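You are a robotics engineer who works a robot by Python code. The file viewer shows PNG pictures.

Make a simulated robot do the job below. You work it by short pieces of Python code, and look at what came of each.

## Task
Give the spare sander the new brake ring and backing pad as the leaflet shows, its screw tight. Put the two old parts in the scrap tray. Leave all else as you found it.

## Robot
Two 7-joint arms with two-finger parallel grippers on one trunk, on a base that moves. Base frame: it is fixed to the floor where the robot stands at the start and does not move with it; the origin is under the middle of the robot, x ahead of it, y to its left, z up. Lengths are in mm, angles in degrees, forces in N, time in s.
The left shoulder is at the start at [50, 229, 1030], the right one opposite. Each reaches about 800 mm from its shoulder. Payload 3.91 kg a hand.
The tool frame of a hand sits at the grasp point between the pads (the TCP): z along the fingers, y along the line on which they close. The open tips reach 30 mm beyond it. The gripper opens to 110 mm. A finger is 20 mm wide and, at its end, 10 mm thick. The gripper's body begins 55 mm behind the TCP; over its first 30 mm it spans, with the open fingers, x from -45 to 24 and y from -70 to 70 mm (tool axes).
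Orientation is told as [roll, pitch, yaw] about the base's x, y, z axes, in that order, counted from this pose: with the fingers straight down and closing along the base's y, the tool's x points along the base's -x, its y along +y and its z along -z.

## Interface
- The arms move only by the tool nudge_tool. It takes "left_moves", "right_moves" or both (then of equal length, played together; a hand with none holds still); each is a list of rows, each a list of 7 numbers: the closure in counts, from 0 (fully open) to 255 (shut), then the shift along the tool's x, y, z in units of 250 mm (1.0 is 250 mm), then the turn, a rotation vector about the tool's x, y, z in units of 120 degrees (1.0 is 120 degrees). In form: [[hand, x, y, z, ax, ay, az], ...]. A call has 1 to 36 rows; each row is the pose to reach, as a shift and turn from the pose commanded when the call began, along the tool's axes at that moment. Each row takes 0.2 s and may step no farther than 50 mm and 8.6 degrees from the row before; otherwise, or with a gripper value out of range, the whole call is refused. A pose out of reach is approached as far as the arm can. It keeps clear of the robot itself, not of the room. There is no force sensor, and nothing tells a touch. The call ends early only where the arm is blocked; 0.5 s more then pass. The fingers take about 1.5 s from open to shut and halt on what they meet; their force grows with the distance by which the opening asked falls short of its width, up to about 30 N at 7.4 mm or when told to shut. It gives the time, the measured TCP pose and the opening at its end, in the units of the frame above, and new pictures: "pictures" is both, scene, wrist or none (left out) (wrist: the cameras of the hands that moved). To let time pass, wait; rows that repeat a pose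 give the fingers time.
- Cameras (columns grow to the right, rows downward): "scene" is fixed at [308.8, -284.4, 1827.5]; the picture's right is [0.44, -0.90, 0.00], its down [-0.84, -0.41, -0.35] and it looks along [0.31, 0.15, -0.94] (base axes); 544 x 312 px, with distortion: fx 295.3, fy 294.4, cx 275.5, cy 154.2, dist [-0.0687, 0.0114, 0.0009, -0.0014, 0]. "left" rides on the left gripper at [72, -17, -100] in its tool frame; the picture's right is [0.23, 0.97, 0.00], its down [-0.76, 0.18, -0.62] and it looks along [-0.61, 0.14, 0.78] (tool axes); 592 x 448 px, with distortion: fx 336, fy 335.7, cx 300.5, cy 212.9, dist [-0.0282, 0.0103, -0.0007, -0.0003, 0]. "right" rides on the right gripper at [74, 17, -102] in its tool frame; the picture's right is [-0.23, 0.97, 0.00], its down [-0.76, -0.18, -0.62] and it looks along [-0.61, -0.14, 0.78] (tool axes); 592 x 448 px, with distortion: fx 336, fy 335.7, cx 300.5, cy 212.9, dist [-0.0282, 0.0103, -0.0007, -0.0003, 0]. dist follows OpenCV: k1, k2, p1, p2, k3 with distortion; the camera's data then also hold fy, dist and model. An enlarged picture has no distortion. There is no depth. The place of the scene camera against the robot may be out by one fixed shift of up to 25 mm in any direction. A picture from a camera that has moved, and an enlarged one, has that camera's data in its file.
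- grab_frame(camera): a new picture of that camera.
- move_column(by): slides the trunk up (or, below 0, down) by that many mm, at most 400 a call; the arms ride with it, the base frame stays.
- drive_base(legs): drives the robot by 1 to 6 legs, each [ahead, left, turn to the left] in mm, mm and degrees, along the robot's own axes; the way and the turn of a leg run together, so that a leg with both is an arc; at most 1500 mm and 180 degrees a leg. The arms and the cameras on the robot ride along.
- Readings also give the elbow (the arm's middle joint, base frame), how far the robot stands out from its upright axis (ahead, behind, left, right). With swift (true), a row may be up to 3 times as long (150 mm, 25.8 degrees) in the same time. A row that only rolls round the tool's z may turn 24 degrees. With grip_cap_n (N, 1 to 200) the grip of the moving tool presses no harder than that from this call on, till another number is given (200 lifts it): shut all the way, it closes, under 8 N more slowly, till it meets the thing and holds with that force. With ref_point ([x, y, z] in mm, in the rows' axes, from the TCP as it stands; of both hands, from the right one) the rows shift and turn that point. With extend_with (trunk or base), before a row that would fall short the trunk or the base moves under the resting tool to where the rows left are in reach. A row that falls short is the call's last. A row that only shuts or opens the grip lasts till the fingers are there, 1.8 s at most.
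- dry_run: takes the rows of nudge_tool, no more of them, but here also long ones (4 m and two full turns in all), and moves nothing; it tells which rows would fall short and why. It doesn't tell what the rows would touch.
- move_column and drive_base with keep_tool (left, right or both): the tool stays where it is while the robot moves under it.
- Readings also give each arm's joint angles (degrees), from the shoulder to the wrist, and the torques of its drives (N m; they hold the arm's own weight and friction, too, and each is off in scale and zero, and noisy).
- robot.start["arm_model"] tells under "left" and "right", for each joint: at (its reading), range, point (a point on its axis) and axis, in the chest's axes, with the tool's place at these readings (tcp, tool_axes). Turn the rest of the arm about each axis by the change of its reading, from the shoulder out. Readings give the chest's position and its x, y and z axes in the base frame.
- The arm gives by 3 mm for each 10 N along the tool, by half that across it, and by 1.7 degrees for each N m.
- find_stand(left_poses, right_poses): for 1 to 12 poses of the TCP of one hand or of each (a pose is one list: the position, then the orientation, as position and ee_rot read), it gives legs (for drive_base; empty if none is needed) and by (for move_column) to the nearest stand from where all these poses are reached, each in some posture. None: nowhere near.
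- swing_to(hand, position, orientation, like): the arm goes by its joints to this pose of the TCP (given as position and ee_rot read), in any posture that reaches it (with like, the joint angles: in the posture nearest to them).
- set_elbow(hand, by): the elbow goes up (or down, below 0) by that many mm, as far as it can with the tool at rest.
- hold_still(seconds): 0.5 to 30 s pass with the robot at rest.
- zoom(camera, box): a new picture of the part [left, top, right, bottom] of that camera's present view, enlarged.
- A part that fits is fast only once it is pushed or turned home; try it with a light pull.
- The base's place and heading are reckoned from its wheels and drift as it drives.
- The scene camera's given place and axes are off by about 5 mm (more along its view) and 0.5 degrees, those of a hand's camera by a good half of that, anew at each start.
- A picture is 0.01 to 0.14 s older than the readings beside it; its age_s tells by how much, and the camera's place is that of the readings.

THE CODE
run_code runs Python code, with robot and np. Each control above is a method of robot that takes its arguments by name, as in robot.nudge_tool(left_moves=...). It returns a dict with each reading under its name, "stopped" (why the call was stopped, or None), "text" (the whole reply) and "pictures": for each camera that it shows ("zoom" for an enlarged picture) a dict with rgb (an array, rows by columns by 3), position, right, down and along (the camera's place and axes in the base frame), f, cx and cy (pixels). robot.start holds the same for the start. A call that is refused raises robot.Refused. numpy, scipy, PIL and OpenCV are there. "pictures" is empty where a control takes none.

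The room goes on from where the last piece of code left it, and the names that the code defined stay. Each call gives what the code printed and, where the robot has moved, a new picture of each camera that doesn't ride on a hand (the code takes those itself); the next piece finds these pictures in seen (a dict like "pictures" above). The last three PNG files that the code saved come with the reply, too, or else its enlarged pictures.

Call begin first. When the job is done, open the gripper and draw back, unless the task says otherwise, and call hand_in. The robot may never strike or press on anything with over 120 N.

Request:
begin()

```text
The code runs in /workdir/runs/start0.
t: 0.0
left_position: [474.9, 76.5, 950.6]
left_ee_rot: [0.0, 0.0, 0.1]
left_gripper_width: 110.4
left_joint angles: [85.2, 19.8, -63.0, 88.6, 84.3, -115.2, 66.4]
left_joint torques: [16.67, -0.15, 4.47, 0.74, 0.01, 0.06, -0.01]
left_elbow: [345.5, 316.6, 1015.0]
right_position: [261.2, -520.0, 920.6]
right_ee_rot: [0.1, 0.0, 0.0]
right_gripper_width: 110.3
right_joint angles: [46.2, 118.2, -47.3, 113.1, 108.6, -84.8, 1.5]
right_joint torques: [1.28, 8.03, 5.53, -2.5, 0.14, 0.01, 0.04]
right_elbow: [-38.3, -508.0, 1132.4]
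trunk travel left (down, up): [-250.0, 253.0]
robot x, y, heading: [2.4, 4.2, 0.2]
stands out: [520.0, 295.0, 387.0, 590.0]
chest position: [0.4, 0.2, 1029.7]
chest axes: [[1.0, 0.0, 0.0], [0.0, 1.0, 0.0], [0.0, 0.0, 1.0]]
at 0 s; pictures: scene
```

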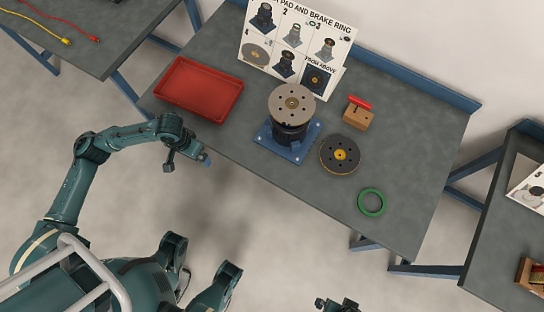

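```python
from PIL import Image
import json
print(robot.start.keys())
print(robot.start['arm_model'])
def save(p,name):
    Image.fromarray(p['rgb']).save(name)
r=robot.zoom(camera='scene',box=[230,0,370,105]); print(r['text']); save(r['pictures']['zoom'],'z1.png')
r=robot.zoom(camera='scene',box=[240,70,400,230]); save(r['pictures']['zoom'],'z2.png')
print({k:v for k,v in r['pictures']['zoom'].items() if k!='rgb'}, r['pictures']['zoom']['rgb'].shape)
r=robot.grab_frame(camera='left'); save(r['pictures']['left'],'l.png')
```

```text
dict_keys(['stopped', 'text', 't', 'left_position', 'left_ee_rot', 'left_gripper_width', 'left_joint angles', 'left_joint torques', 'left_elbow', 'right_position', 'right_ee_rot', 'right_gripper_width', 'right_joint angles', 'right_joint torques', 'right_elbow', 'trunk travel left (down, up)', 'robot x, y, heading', 'stands out', 'chest position', 'chest axes', 'pictures', 'arm_model'])
{'left': {'at': [85.2, 19.81, -62.98, 88.58, 84.33, -115.17, 66.42], 'range': [[-66.0, 170.0], [-23.0, 147.0], [-147.0, 147.0], [2.0, 144.0], [-164.0, 164.0], [-115.0, 115.0], [-172.0, 172.0]], 'point': [[50.0, 164.6, 0.0], [50.0, 229.0, 0.0], [137.2, 260.5, -7.3], [347.4, 317.3, -15.9], [400.7, 244.9, 23.2], [474.6, 75.6, 109.9], [474.6, 75.6, 54.9]], 'axis': [[0.0, -1.0, 0.0], [0.0838, 0.0, 0.9965], [-0.9375, -0.3389, 0.0788], [0.0788, -0.4274, -0.9006], [-0.3621, 0.8295, -0.4253], [-0.9165, -0.4001, 0.0], [-0.0001, 0.0, 1.0]], 'slides': [False, False, False, False, False, False, False], 'tcp': [474.6, 75.6, -80.1], 'tool_axes': [[-1.0, 0.0, -0.0001], [0.0, 1.0, 0.0], [0.0001, 0.0, -1.0]]}, 'right': {'at': [46.23, 118.24, -47.31, 113.14, 108.58, -84.83, 1.51], 'range': [[-66.0, 170.0], [-23.0, 147.0], [-147.0, 147.0], [2.0, 144.0], [-164.0, 164.0], [-115.0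, 115.0], [-172.0, 172.0]], 'point': [[50.0, -164.6, 0.0], [50.0, -229.0, 0.0], [18.2, -310.9, 30.4], [-37.2, -509.1, 102.3], [59.5, -525.5, 100.0], [262.6, -520.1, 81.6], [262.6, -520.1, 26.6]], 'axis': [[0.0, -1.0, 0.0], [-0.6917, 0.0, -0.7222], [-0.3417, -0.881, 0.3273], [0.0771, 0.3208, 0.944], [0.9956, 0.0263, -0.0902], [0.0264, -0.9997, 0.0], [-0.0001, 0.0, -1.0]], 'slides': [False, False, False, False, False, False, False], 'tcp': [262.5, -520.1, -108.4], 'tool_axes': [[-1.0, 0.0, 0.0001], [0.0, 1.0, 0.0], [-0.0001, 0.0, -1.0]]}}
2.86 times; it has an f, cx and cy of its own
{'position': array([ 308.8, -284.4, 1827.5]), 'right': array([ 0.4425, -0.8968,  0.    ]), 'down': array([-0.8405, -0.4147, -0.3487]), 'along': array([ 0.3127,  0.1543, -0.9372]), 'f': 566.4, 'cx': 184.2, 'cy': 165.3, 'age_s': 0.079} (314, 544, 3)
at 0 s; pictures: z1.png, z2.png, l.png
```

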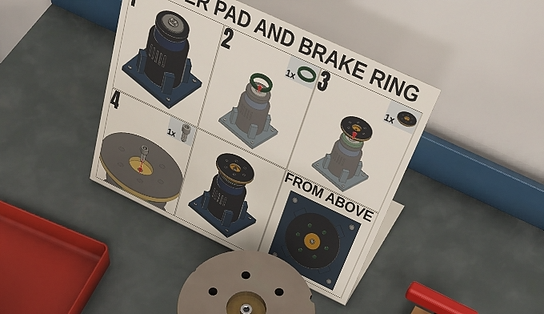

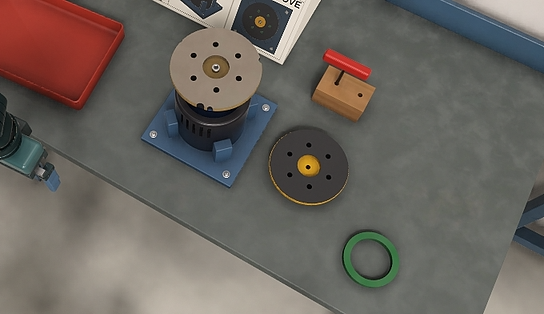

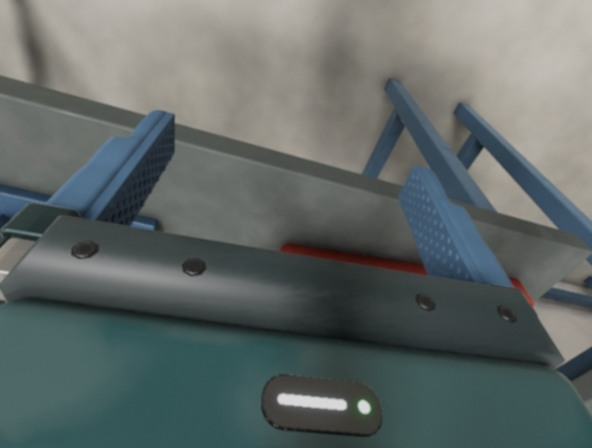

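```python
from PIL import Image
def zs(cam,box,name,scale=2):
    r=robot.zoom(camera=cam,box=box); p=r['pictures']['zoom']
    im=Image.fromarray(p['rgb']); 
    if scale!=1: im=im.resize((im.width*scale,im.height*scale),Image.LANCZOS)
    im.save(name); return p
zs('scene',[232,0,322,52],'z1.png')
zs('scene',[232,36,322,88],'z2.png')
zs('scene',[285,22,375,104],'z3.png')
```

```text
at 0 s; pictures: z1.png, z2.png, z3.png
```

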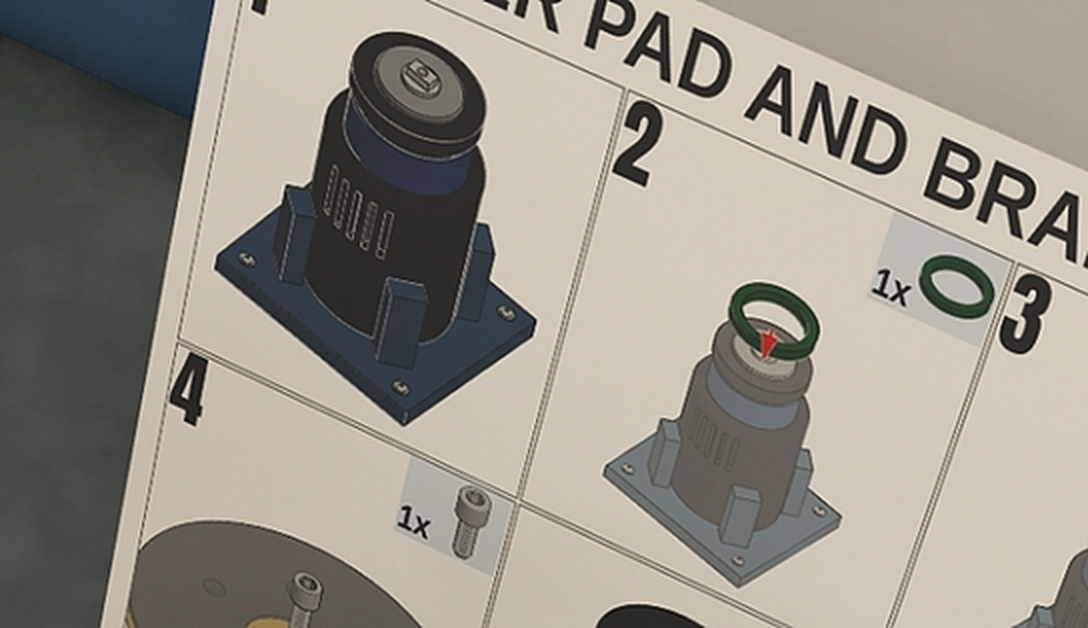

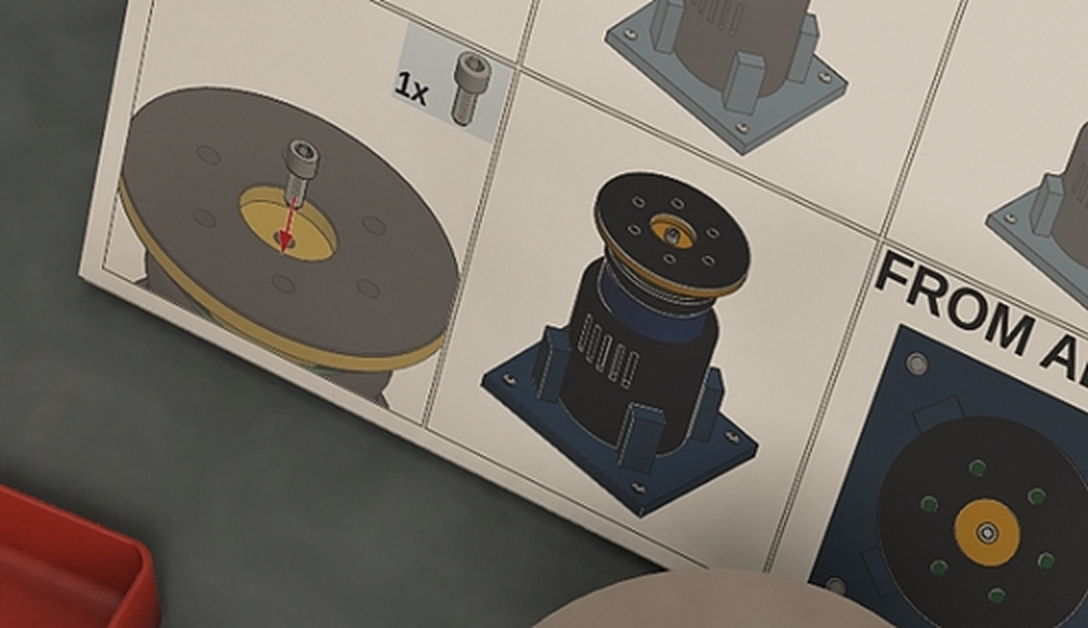

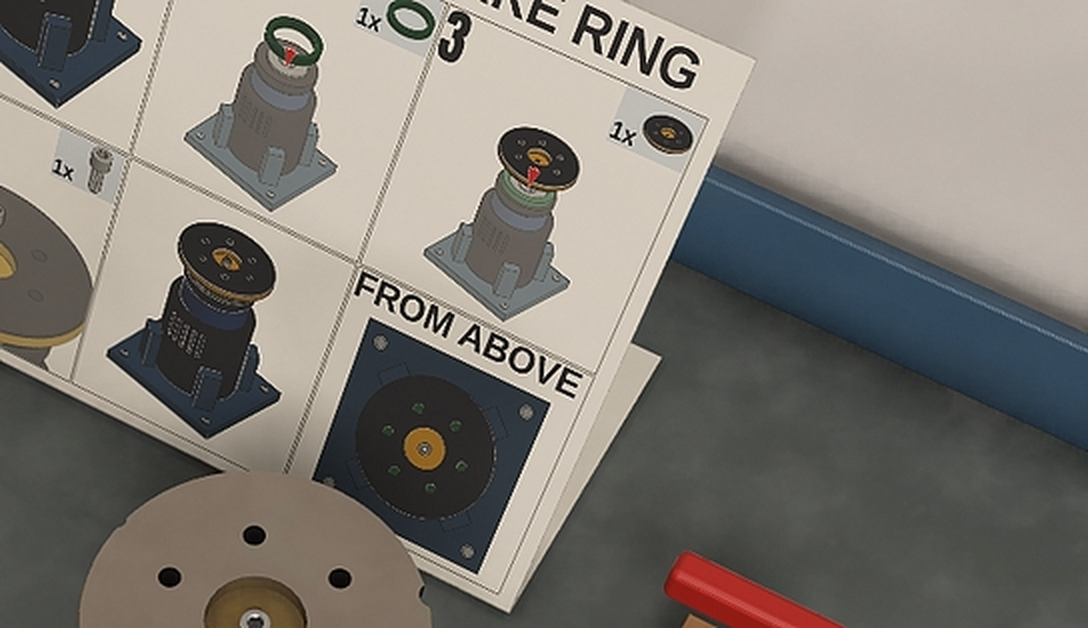

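```python
zs('scene',[245,75,335,170],'z1.png')
zs('scene',[310,85,400,180],'z2.png')
zs('scene',[330,170,420,230],'z3.png')
```

```text
at 0 s; pictures: z1.png, z2.png, z3.png
```

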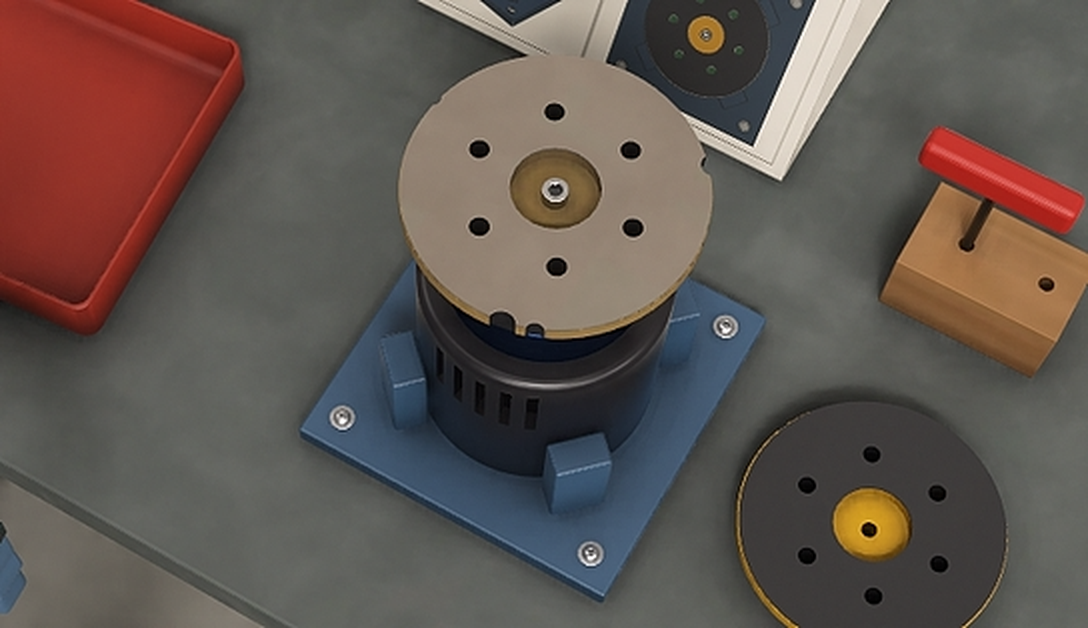

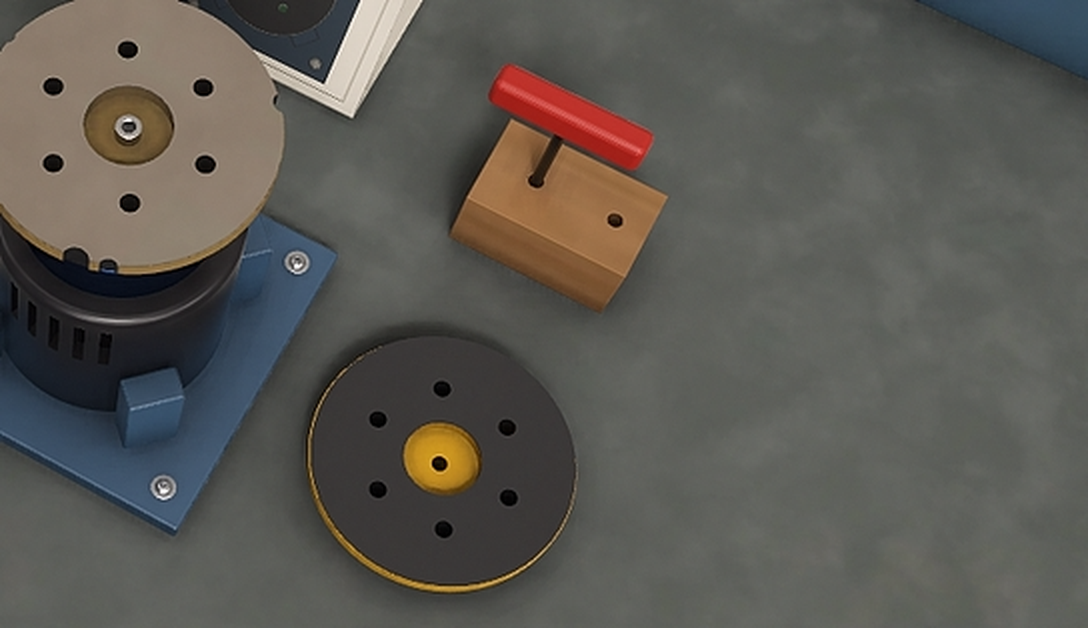

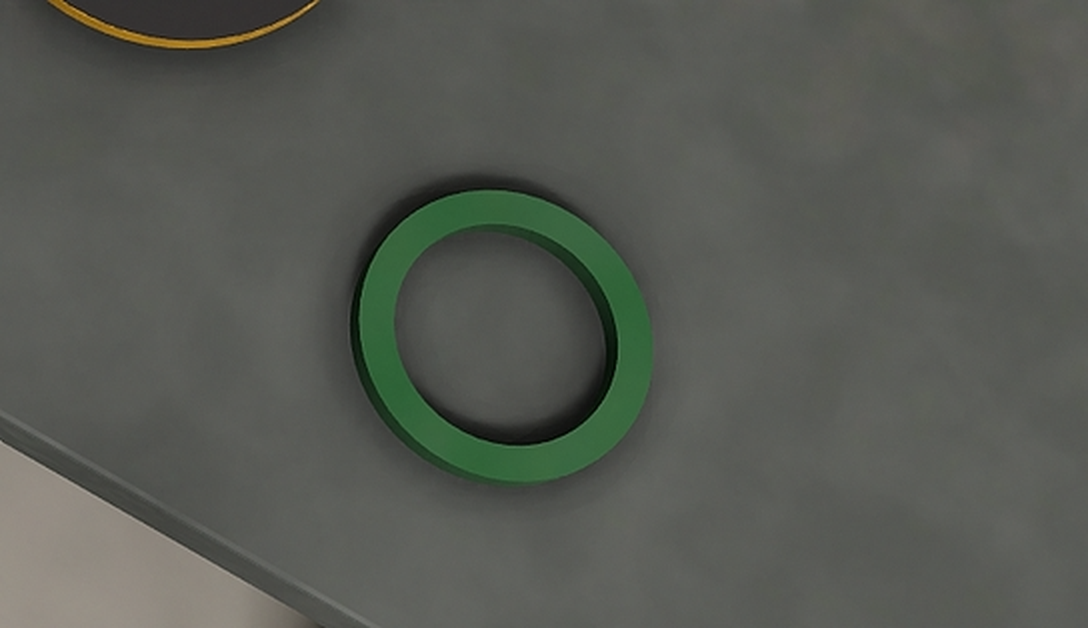

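```python
import cv2
from scipy.spatial.transform import Rotation as Rot, Slerp
np.set_printoptions(precision=2,suppress=True,linewidth=150)
R0=np.diag([-1.,1,-1])
def rpy2R(e): return Rot.from_euler('xyz',e,degrees=True).as_matrix()@R0
def R2rpy(R): return Rot.from_matrix(R@R0.T).as_euler('xyz',degrees=True)
def ray(p,u,v):
    if 'dist' in p and p['dist'] is not None:
        K=np.array([[p['f'],0,p['cx']],[0,p.get('fy',p['f']),p['cy']],[0,0,1]])
        x,y=cv2.undistortPoints(np.array([[[u,v]]],float),K,np.array(p['dist'],float))[0,0]
    else:
        x=(u-p['cx'])/p['f']; y=(v-p['cy'])/p['f']
    d=np.array(p['along'])+x*np.array(p['right'])+y*np.array(p['down'])
    return np.array(p['position'],float),d/np.linalg.norm(d)
def onz(p,u,v,z):
    o,d=ray(p,u,v); return o+d*(z-o[2])/d[2]
def tri(rays):
    A=np.zeros((3,3));b=np.zeros(3)
    for o,d in rays:
        M=np.eye(3)-np.outer(d,d);A+=M;b+=M@o
    X=np.linalg.solve(A,b)
    return X,[float(np.linalg.norm(np.cross(X-o,d))) for o,d in rays]
def proj(p,X):
    X=np.atleast_2d(X)-np.array(p['position']); 
    c=np.stack([X@np.array(p['right']),X@np.array(p['down']),X@np.array(p['along'])],1)
    if 'dist' in p and p['dist'] is not None:
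        K=np.array([[p['f'],0,p['cx']],[0,p.get('fy',p['f']),p['cy']],[0,0,1]])
        return cv2.projectPoints(c,np.zeros(3),np.zeros(3),K,np.array(p['dist'],float))[0][:,0]
    return np.stack([p['cx']+p['f']*c[:,0]/c[:,2],p['cy']+p['f']*c[:,1]/c[:,2]],1)
S0=robot.grab_frame(camera='scene')['pictures']['scene']
L0=robot.grab_frame(camera='left')['pictures']['left']
print({k:v for k,v in S0.items() if k!='rgb'});print({k:v for k,v in L0.items() if k!='rgb'})
print(tri([ray(S0,136,103),ray(L0,590,248)]))
for z in (700,750,800,850):
    print(z,[onz(S0,*uv,z) for uv in [(136,103),(417,265),(339,154),(372,201),(198,90)]])
Image.fromarray(S0['rgb']).resize((1632,936),Image.LANCZOS).save('s.png')
zs('scene',[424,130,544,312],'z2.png')
zs('scene',[0,0,200,130],'z3.png')
```

```text
{'position': array([ 308.8, -284.4, 1827.5]), 'right': array([ 0.44, -0.9 ,  0.  ]), 'down': array([-0.84, -0.41, -0.35]), 'along': array([ 0.31,  0.15, -0.94]), 'f': 295.3, 'cx': 275.5, 'cy': 154.2, 'fy': 294.4, 'dist': array([-0.07,  0.01,  0.  , -0.  ,  0.  ]), 'model': 'radial', 'age_s': 0.079}
{'position': array([ 403.4,   59.7, 1049.7]), 'right': array([-0.23,  0.97, -0.  ]), 'down': array([0.76, 0.18, 0.62]), 'along': array([ 0.61,  0.14, -0.78]), 'f': 336.0, 'cx': 300.5, 'cy': 212.9, 'fy': 335.7, 'dist': array([-0.03,  0.01, -0.  , -0.  ,  0.  ]), 'model': 'radial', 'age_s': 0.092}
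(array([635.17, 557.28, 701.61]), [7.3258738629285824, 7.325873862928661])
700 [array([629.7 , 562.99, 700.  ]), array([ 525.71, -755.04,  700.  ]), array([ 800.8 , -331.37,  700.  ]), array([ 676.62, -520.9 ,  700.  ]), array([807.39, 347.77, 700.  ])]
750 [array([615.47, 525.42, 750.  ]), array([ 516.09, -734.17,  750.  ]), array([ 778.98, -329.29,  750.  ]), array([ 660.31, -510.41,  750.  ]), array([785.28, 319.74, 750.  ])]
800 [array([601.24, 487.84, 800.  ]), array([ 506.47, -713.3 ,  800.  ]), array([ 757.17, -327.21,  800.  ]), array([ 644.  , -499.93,  800.  ]), array([763.17, 291.7 , 800.  ])]
850 [array([587.01, 450.26, 850.  ]), array([ 496.85, -692.43,  850.  ]), array([ 735.35, -325.12,  850.  ]), array([ 627.69, -489.44,  850.  ]), array([741.06, 263.67, 850.  ])]
at 0 s; pictures: s.png, z2.png, z3.png
```

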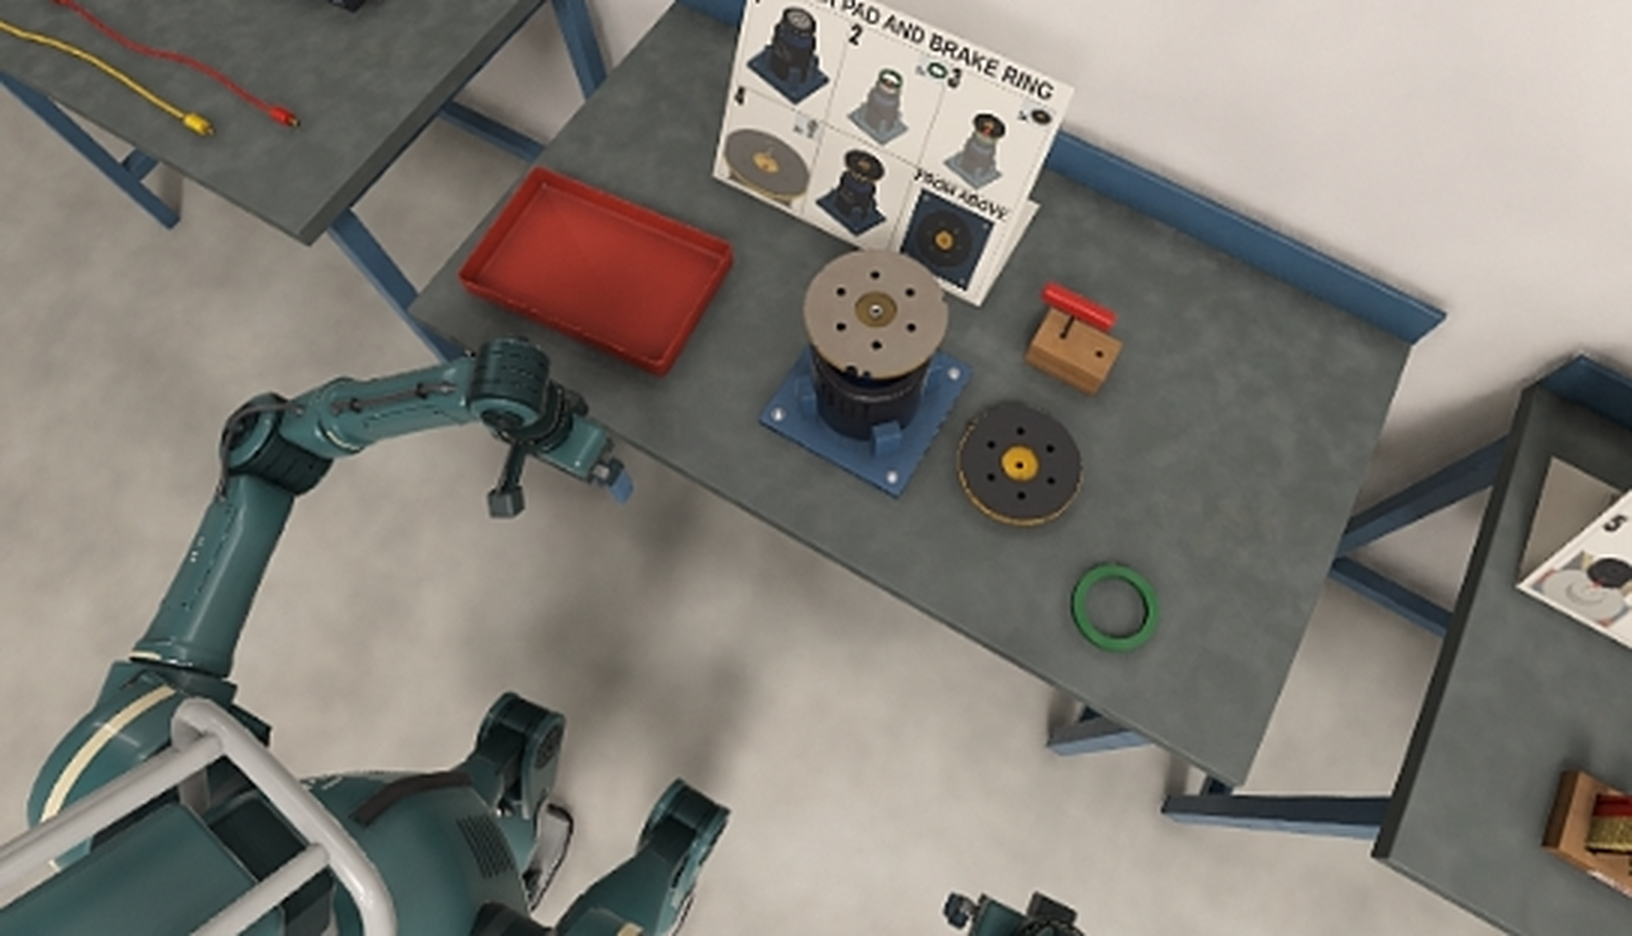

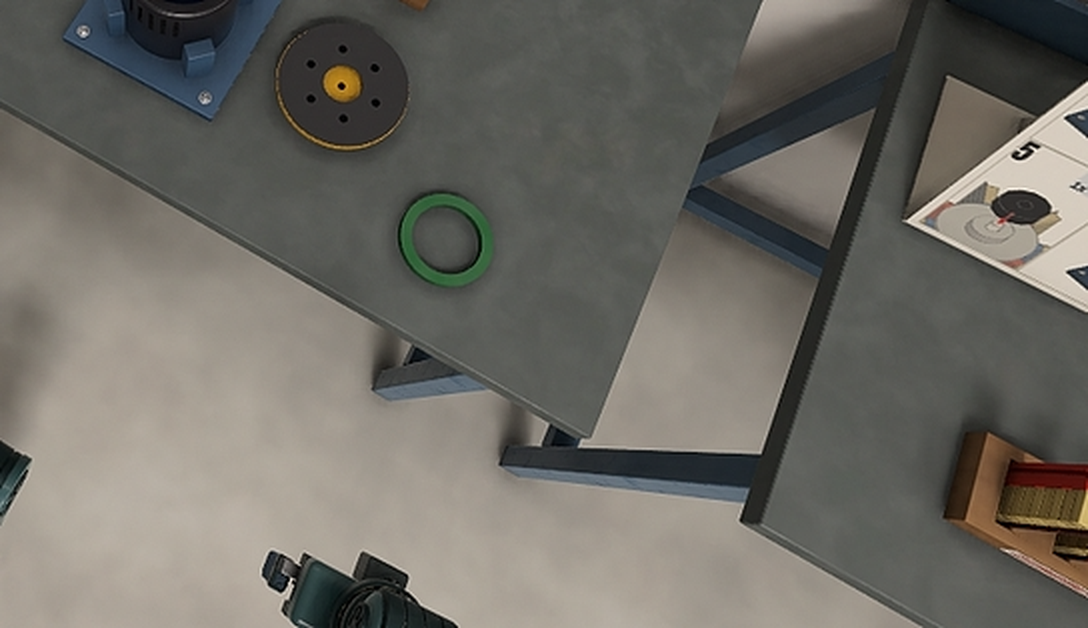

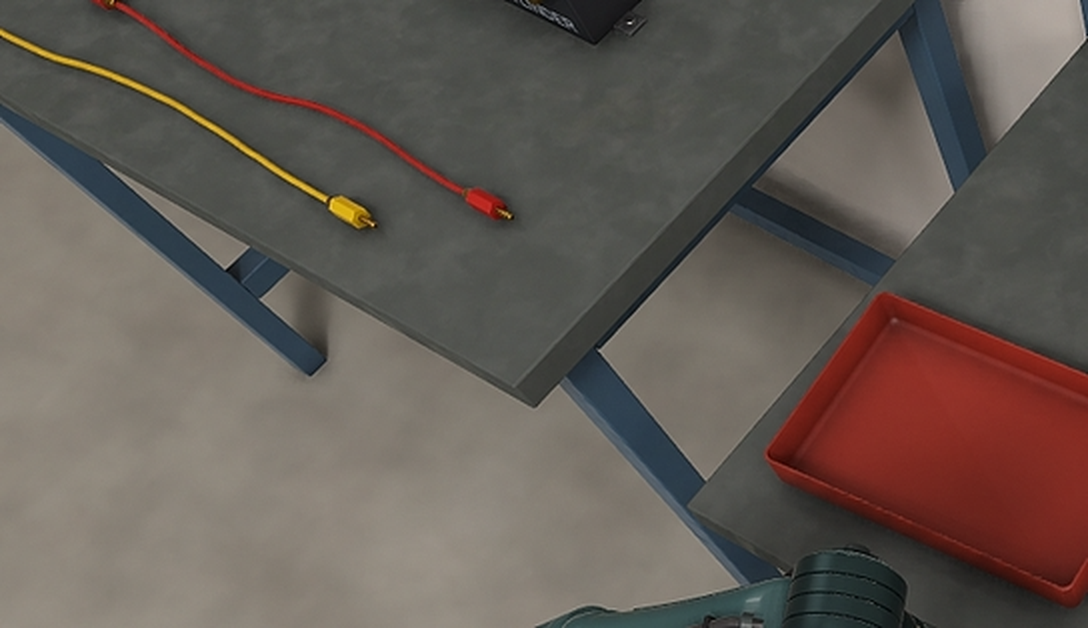

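```python
ST=dict(robot.start)
GR={'left':0,'right':0}
def upd(r):
    for k,v in r.items():
        if k not in('pictures',): ST[k]=v
    if r.get('stopped'): print('STOPPED:',r['stopped'])
    return r
def pose(h): return np.array(ST[h+'_position'],float),rpy2R(ST[h+'_ee_rot'])
def show(h=None):
    for hh in ([h] if h else ['left','right']):
        print(hh,'p',ST[hh+'_position'],'r',ST[hh+'_ee_rot'],'w',ST[hh+'_gripper_width'],'q',ST[hh+'_joint angles'],'tq',ST[hh+'_joint torques'],'elb',ST[hh+'_elbow'],'t',ST['t'])
def w2c(w): return float(np.clip(255*(1-w/110.),0,255))
def mkrows(h,p1,R1,g=None,step=30,astep=7,ref=None,hold=0):
    p0,Rr=ref if ref is not None else pose(h)
    d=Rr.T@(np.array(p1,float)-p0); rv=Rot.from_matrix(Rr.T@R1).as_rotvec(degrees=True)
    n=int(max(1,np.ceil(np.linalg.norm(d)/step),np.ceil(np.linalg.norm(rv)/astep)))
    g=GR[h] if g is None else g
    rows=[[g,*(d*i/n/250),*(rv*i/n/120)] for i in range(1,n+1)]
    return rows+[rows[-1]]*hold
def nudge(h,rows,**kw):
    rows=[[float(x) for x in r] for r in rows]
    r=robot.nudge_tool(**{h+'_moves':rows},**kw); GR[h]=rows[-1][0]
    return upd(r)
def go(h,p=None,e=None,g=None,step=30,astep=7,hold=0,**kw):
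    p0,Rr=pose(h)
    p1=p0 if p is None else np.array(p,float)
    R1=Rr if e is None else (np.array(e) if np.shape(e)==(3,3) else rpy2R(e))
    while True:
        rows=mkrows(h,p1,R1,g,step,astep,hold=hold)
        last=len(rows)<=36
        r=nudge(h,rows[:36] if last else rows[:min(36,len(rows)//2)],**kw)
        if last or r['stopped']: break
    pe,Re=pose(h); err=np.linalg.norm(pe-p1); ae=np.degrees(Rot.from_matrix(Re.T@R1).magnitude())
    if err>2.5 or ae>1.2: print('go: off by',pe-p1,round(ae,1))
    return r
def dry(h,p,e):
    rows=mkrows(h,p,rpy2R(e),step=45,astep=8)
    if len(rows)>36: rows=rows[len(rows)%2::2]
    return robot.dry_run(**{h+'_moves':[[float(x) for x in r] for r in rows]})['text']
def grab(c,name=None,scale=2):
    r=robot.grab_frame(camera=c); p=r['pictures'][c]
    if name:
        im=Image.fromarray(p['rgb']); im.resize((im.width*scale,im.height*scale),Image.LANCZOS).save(name)
    return p
r=go('left',[500,30,1080],[0,-25,-15]); print(r['text'])
L1=grab('left','l.png')
```

```text
t: 1.4
left_position: [499.3, 29.8, 1079.4]
left_ee_rot: [0.1, -24.9, -15.3]
left_gripper_width: 110.4
left_joint angles: [107.7, 18.3, -71.6, 87.0, 85.2, -100.1, 53.3]
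left_joint torques: [16.22, 0.57, 4.98, -0.85, -0.25, 0.17, -0.05]
left_elbow: [332.8, 307.9, 1125.4]
right_position: [261.2, -520.1, 920.6]
right_ee_rot: [0.1, 0.0, 0.0]
right_gripper_width: 110.3
right_joint angles: [46.3, 118.3, -46.9, 113.0, 108.7, -85.2, 1.5]
right_joint torques: [1.42, 8.19, 5.21, -2.45, 0.15, 0.03, 0.04]
right_elbow: [-35.4, -508.9, 1132.2]
left joints allow a turn about the tool's z of: [220.0, -120.0]
trunk travel left (down, up): [-250.0, 253.0]
robot x, y, heading: [2.4, 4.2, 0.2]
stands out: [537.0, 295.0, 375.0, 590.0]
chest position: [0.2, -0.2, 1027.1]
chest axes: [[1.0, 0.0, 0.0], [0.0, 1.0, 0.0001], [0.0, -0.0001, 1.0]]
at 1 s; pictures: scene, l.png
```

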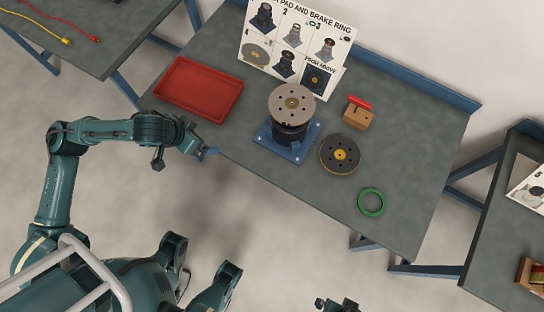

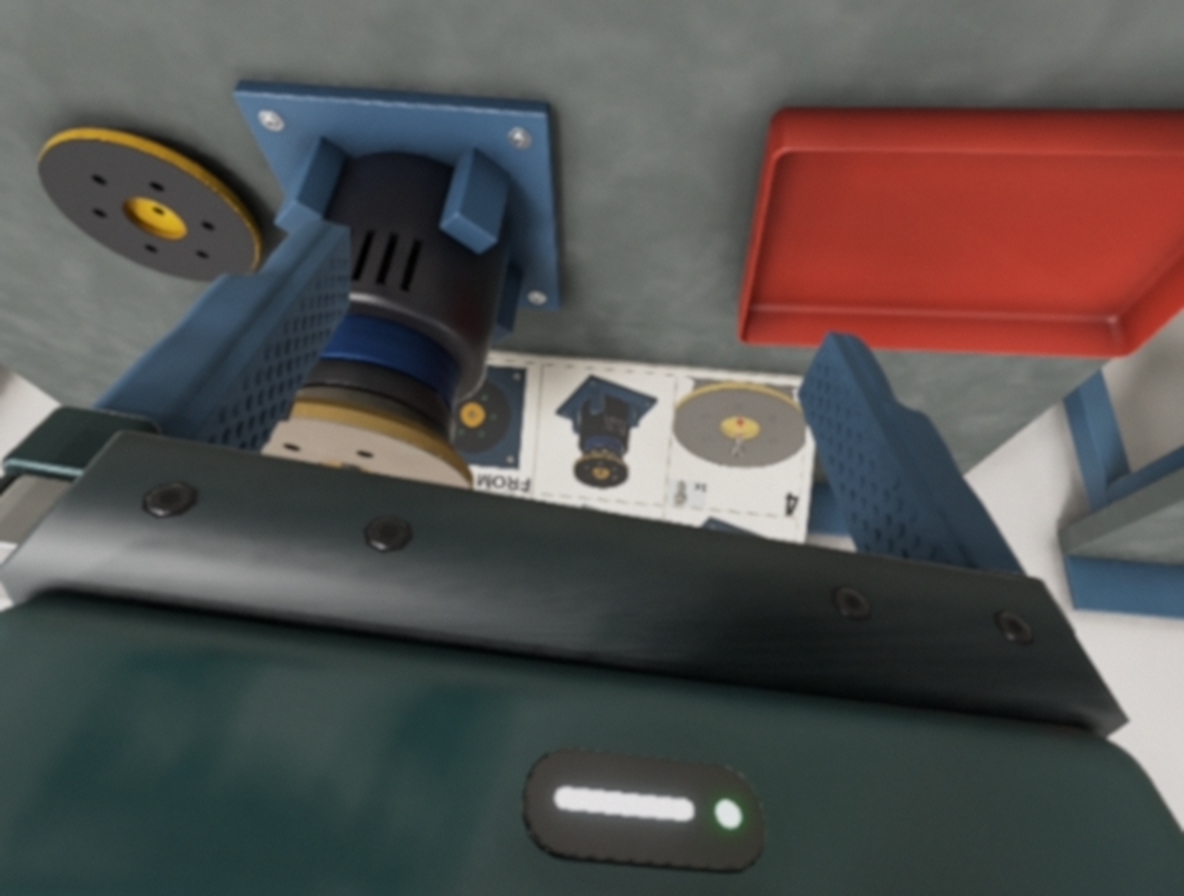

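```python
def px(u,v,s): return ((u+.5)/s-.5,(v+.5)/s-.5)
for n,a,b in [('FL screw',(778,414),(519,137)),('FR screw',(892,477),(271,120)),('pad hole',(1019,465),(160,211)),('tray FR',(662,367),(775,154))]:
    print(n,tri([ray(S0,*px(*a,3)),ray(L1,*px(*b,2))]))
r=go('left',[520,-20,1000],[0,-58,-22]); show('left')
L2=grab('left','l.png')
```

```text
FL screw (array([664.99, -43.89, 823.94]), [12.318985658565209, 12.318985658565225])
FR screw (array([ 657.45, -199.52,  816.05]), [8.23059535694868, 8.230595356948808])
pad hole (array([ 742.4 , -332.8 ,  809.49]), [8.963102693398493, 8.963102693398472])
tray FR (array([652.91, 103.75, 845.92]), [13.619046592984976, 13.619046592984898])
left p [520.8, -21.2, 1001.0] r [0.1, -58.1, -22.0] w 110.4 q [94.4, 23.6, -81.6, 110.8, 43.6, -74.6, 69.9] tq [15.03, 0.51, 5.57, -0.08, -0.5, 0.26, 0.0] elb [340.9, 334.9, 1056.6] t 2.9
at 3 s; pictures: scene, l.png
```

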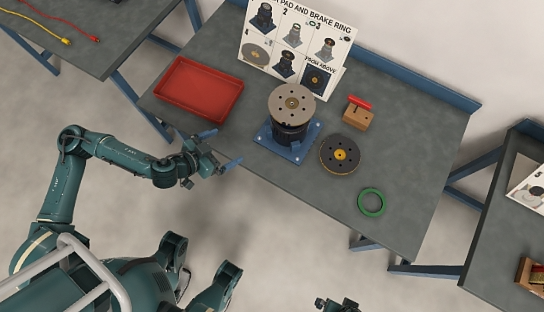

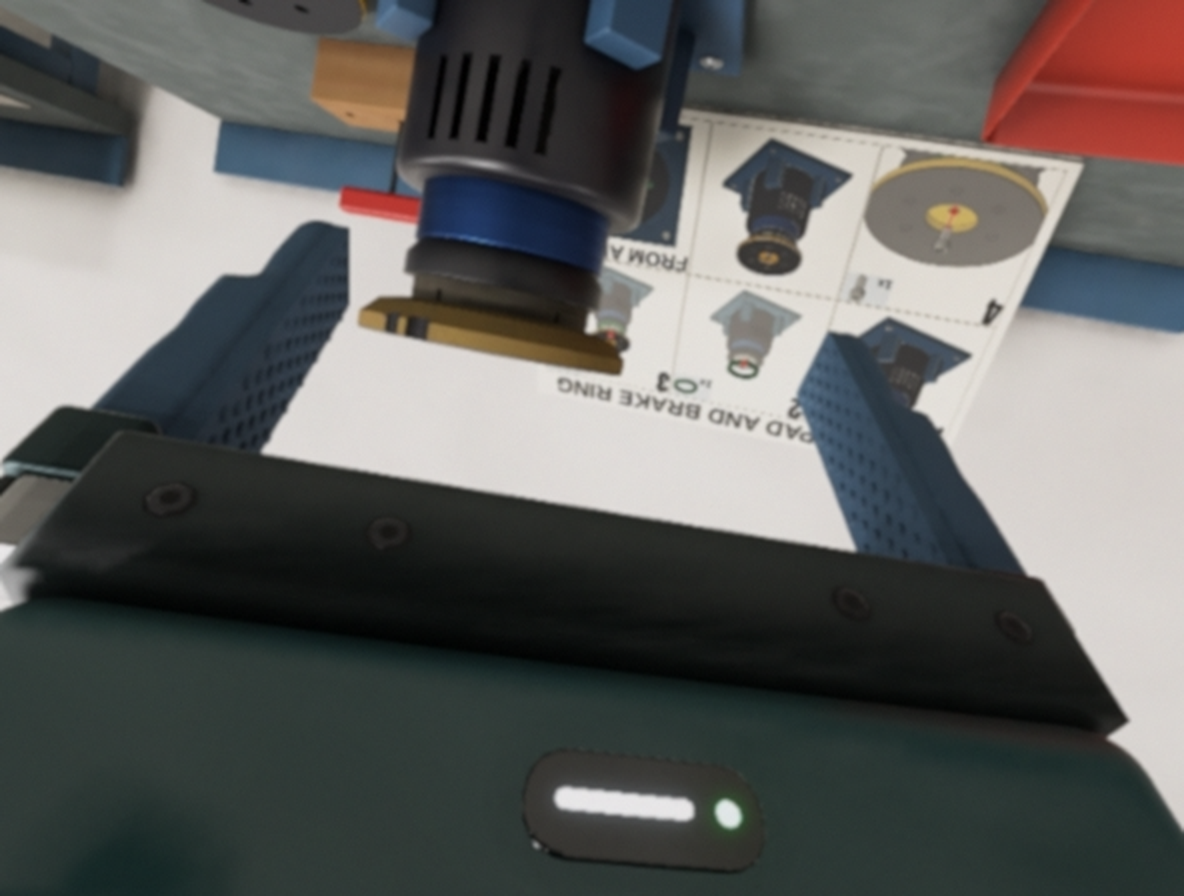

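```python
print(tri([ray(L1,*px(537,297,2)),ray(L2,*px(712,63,2))]))
print(L2['position'],L1['position'])
Za=zs('left',[165,70,325,200],'z1.png')
Zb=zs('left',[280,45,550,235],'z2.png')
im=Image.open('z2.png').rotate(180); im.save('z2.png')
print(Za['rgb'].shape)
```

```text
(array([821.68, -66.89, 806.14]), [0.5780109889335712, 0.5780109889336551])
[399.4  10.4 992.6] [ 392.    42.3 1139.7]
(450, 592, 3)
at 3 s; pictures: z1.png, z2.png
```

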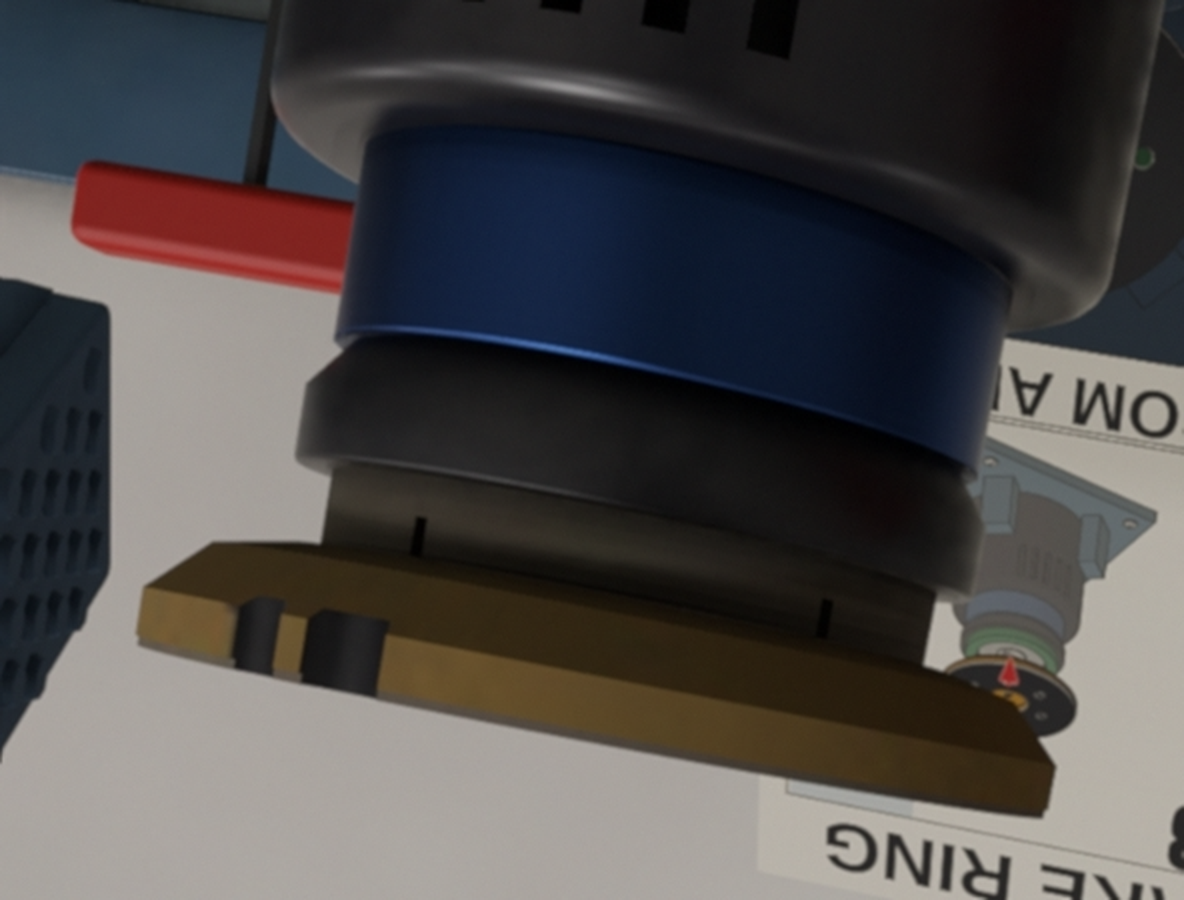

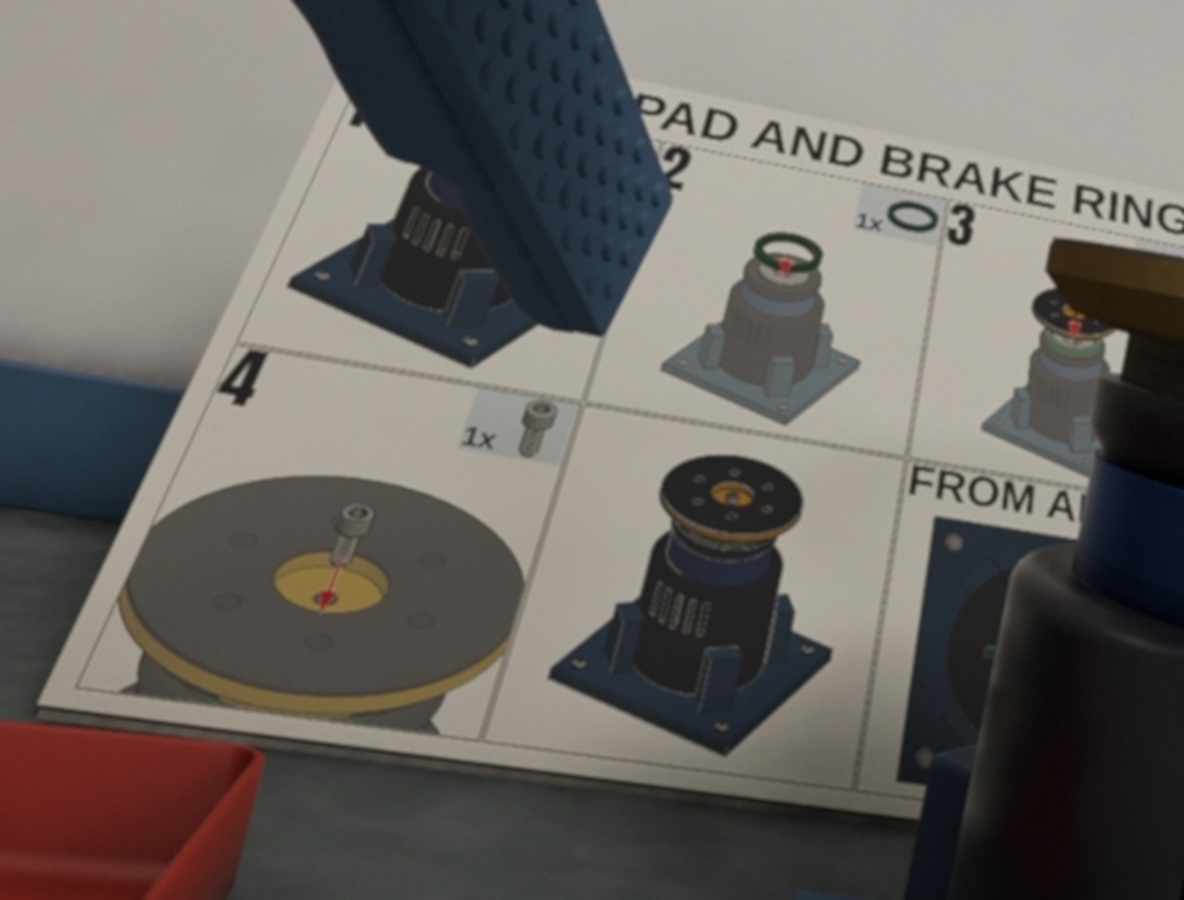

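```python
for n,uv in [('belly',(505,820)),('leg L',(515,695)),('leg R',(700,785)),('chest',(260,880))]:
    print(n,[onz(S0,*px(*uv,3),z) for z in (100,300,500,700,900,1100)])
print([onz(S0,*px(*uv,3),800) for uv in [(412,312),(1245,787)]])
for n,uv,z in [('pad',(876,311),1000),('newpad',(1020,464),815),('ring',(1115,606),810),('key',(1078,307),920),('hole2',(1099,354),850),('tray',(597,270),805)]:
    print(n,onz(S0,*px(*uv,3),z))
AM=robot.start['arm_model']
def fk(h,q,full=False):
    m=AM[h]; T=np.eye(4); pts=[]
    for i in range(7):
        a=np.array(m['axis'][i]);a/=np.linalg.norm(a);p=np.array(m['point'][i])
        pts.append((T@np.r_[p,1])[:3])
        R=Rot.from_rotvec(a*np.radians(q[i]-m['at'][i])).as_matrix()
        Ti=np.eye(4);Ti[:3,:3]=R;Ti[:3,3]=p-R@p;T=T@Ti
    P=(T@np.r_[m['tcp'],1])[:3];R=T[:3,:3]@np.array(m['tool_axes']).T
    return (P,R,pts) if full else (P,R)
P,R=fk('left',ST['left_joint angles']);print(P+ST['chest position'],R2rpy(R))
zs('scene',[0,200,272,312],'z1.png')
```

```text
belly [array([ -5.2 , 221.01, 100.  ]), array([ 31.15, 162.49, 300.  ]), array([ 67.5 , 103.98, 500.  ]), array([103.86,  45.47, 700.  ]), array([140.21, -13.05, 900.  ]), array([ 176.56,  -71.56, 1100.  ])]
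leg L [array([195.11, 326.79, 100.  ]), array([208.27, 256.03, 300.  ]), array([221.43, 185.27, 500.  ]), array([234.59, 114.51, 700.  ]), array([247.76,  43.75, 900.  ]), array([ 260.92,  -27.01, 1100.  ])]
leg R [array([211.3 , -70.15, 100.  ]), array([222.59, -94.96, 300.  ]), array([ 233.87, -119.76,  500.  ]), array([ 245.16, -144.57,  700.  ]), array([ 256.45, -169.37,  900.  ]), array([ 267.74, -194.17, 1100.  ])]
chest [array([-304.74,  569.91,  100.  ]), array([-233.71,  471.  ,  300.  ]), array([-162.68,  372.1 ,  500.  ]), array([-91.65, 273.19, 700.  ]), array([-20.61, 174.28, 900.  ]), array([  50.42,   75.37, 1100.  ])]
[array([600.49, 482.23, 800.  ]), array([ 512.25, -703.05,  800.  ])]
pad [ 764.33 -117.45 1000.  ]
newpad [ 750.49 -329.29  815.  ]
ring [ 637.47 -496.51  810.  ]
key [ 920.28 -312.87  920.  ]
hole2 [ 915.8 -362.2  850. ]
tray [763.5  287.29 805.  ]
[ 520.58  -20.67 1000.83] [  0.29 -58.25 -22.1 ]
at 3 s; pictures: z1.png
```

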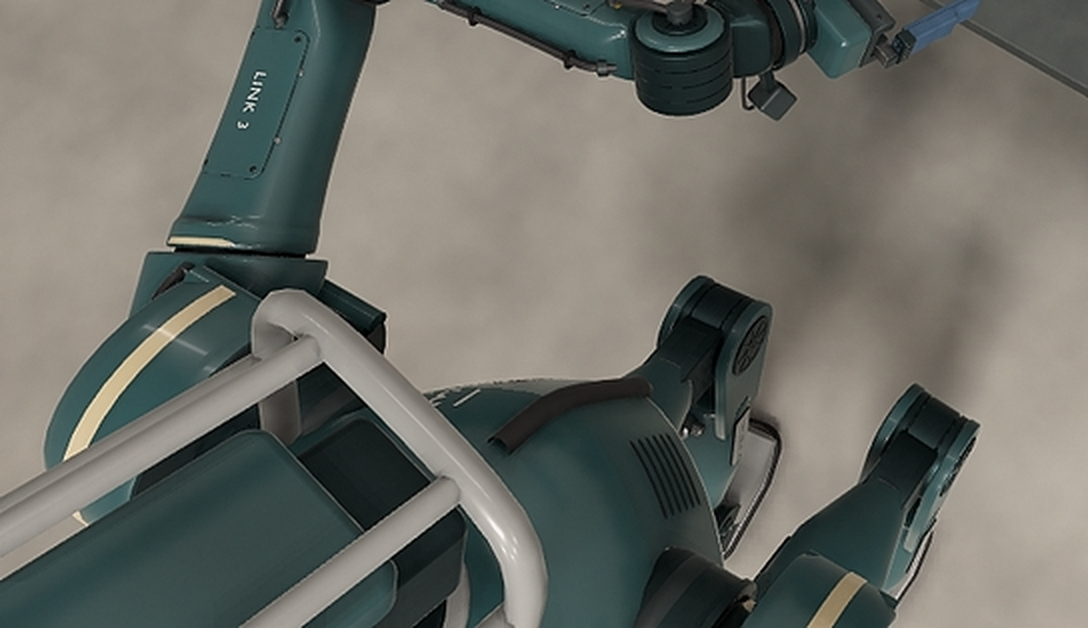

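```python
go('left',[380,260,930],[0,0,0]); show('left')
r=upd(robot.move_column(by=210)); print(r['text'])
```

```text
go: off by [-0.4  1.4 -2.2] 0.4
left p [379.6, 261.4, 927.8] r [-0.4, 0.2, 0.0] w 110.4 q [92.9, 63.2, -75.8, 119.4, 99.9, -103.5, 57.7] tq [11.54, -0.42, 4.52, -0.11, 0.0, 0.04, 0.01] elb [208.7, 497.0, 1040.0] t 5.6
t: 8.6
left_position: [378.5, 259.3, 1137.8]
left_ee_rot: [-0.3, 0.1, 0.0]
left_gripper_width: 110.4
left_joint angles: [94.0, 63.2, -77.0, 119.4, 100.2, -103.2, 57.8]
left_joint torques: [11.35, -0.31, 4.9, -0.77, 0.1, -0.03, 0.01]
left_elbow: [208.1, 495.4, 1254.4]
right_position: [262.8, -520.0, 1131.4]
right_ee_rot: [0.1, 0.0, 0.0]
right_gripper_width: 110.3
right_joint angles: [46.1, 118.3, -47.2, 113.2, 108.6, -84.8, 1.5]
right_joint torques: [1.88, 8.8, 5.63, -2.77, 0.2, -0.09, 0.03]
right_elbow: [-36.2, -509.2, 1341.2]
trunk travel left (down, up): [-460.0, 43.0]
robot x, y, heading: [2.4, 4.2, 0.2]
stands out: [426.0, 295.0, 562.0, 590.0]
chest position: [-0.7, 0.5, 1238.4]
chest axes: [[1.0, 0.0, 0.0], [0.0, 1.0, 0.0], [0.0, 0.0, 1.0]]
at 9 s; pictures: scene
```

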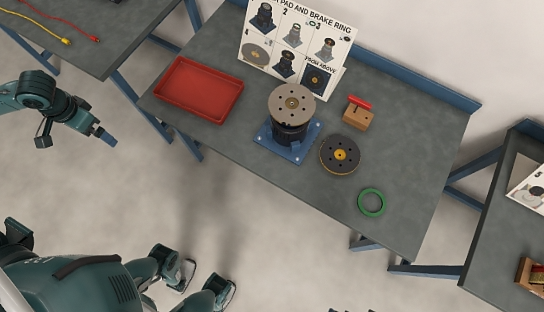

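```python
r=upd(robot.drive_base(legs=[[300,-105,0]])); print(r['text'])
```

```text
t: 11.1
left_position: [676.2, 159.2, 1138.3]
left_ee_rot: [-0.5, 0.0, 0.4]
left_gripper_width: 110.4
left_joint angles: [94.1, 63.1, -76.9, 119.4, 100.2, -103.2, 57.8]
left_joint torques: [10.55, 0.11, 4.62, -0.36, 0.01, 0.03, -0.01]
left_elbow: [500.4, 396.6, 1256.7]
right_position: [565.2, -621.3, 1131.7]
right_ee_rot: [0.0, -0.1, 0.3]
right_gripper_width: 110.3
right_joint angles: [46.1, 118.3, -47.2, 113.1, 108.7, -84.8, 1.5]
right_joint torques: [1.39, 8.4, 5.31, -2.69, 0.14, -0.05, 0.05]
right_elbow: [267.2, -614.3, 1342.9]
trunk travel left (down, up): [-459.0, 44.0]
robot x, y, heading: [300.8, -104.7, 0.1]
stands out: [426.0, 295.0, 562.0, 590.0]
chest position: [299.0, -102.4, 1238.6]
chest axes: [[1.0, 0.0058, -0.0003], [-0.0058, 1.0, 0.0001], [0.0003, -0.0001, 1.0]]
at 11 s; pictures: scene
```

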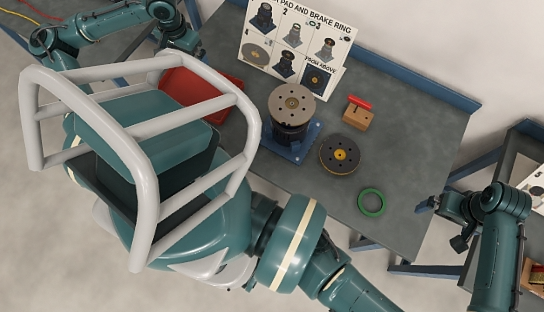

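```python
print(dry('right',[720,-140,1130],[0,0,0]))
r=go('right',[720,-140,1130],[0,0,0]); print(r['text'])
R1=grab('right','r.png')
```

```text
every row is in reach
t: 14.9
left_position: [676.2, 159.2, 1138.5]
left_ee_rot: [-0.5, 0.0, 0.4]
left_gripper_width: 110.4
left_joint angles: [95.6, 63.3, -78.7, 119.4, 100.6, -102.6, 57.7]
left_joint torques: [10.61, 0.25, 4.64, -0.6, 0.04, 0.07, -0.01]
left_elbow: [501.5, 393.2, 1258.2]
right_position: [720.5, -141.3, 1129.5]
right_ee_rot: [-0.2, 0.1, 0.3]
right_gripper_width: 110.3
right_joint angles: [95.3, 21.8, -81.7, 99.7, 96.7, -99.4, 78.8]
right_joint torques: [11.92, 0.4, 6.33, -0.96, 0.07, 0.14, 0.09]
right_elbow: [645.4, -428.3, 1267.9]
right joints allow a turn about the tool's z of: [90.0, -250.0]
trunk travel left (down, up): [-459.0, 44.0]
robot x, y, heading: [301.2, -104.8, 0.1]
stands out: [465.0, 295.0, 562.0, 384.0]
chest position: [298.9, -102.5, 1238.1]
chest axes: [[1.0, 0.0058, 0.0002], [-0.0058, 1.0, 0.0001], [-0.0002, -0.0001, 1.0]]
at 15 s; pictures: scene, r.png
```

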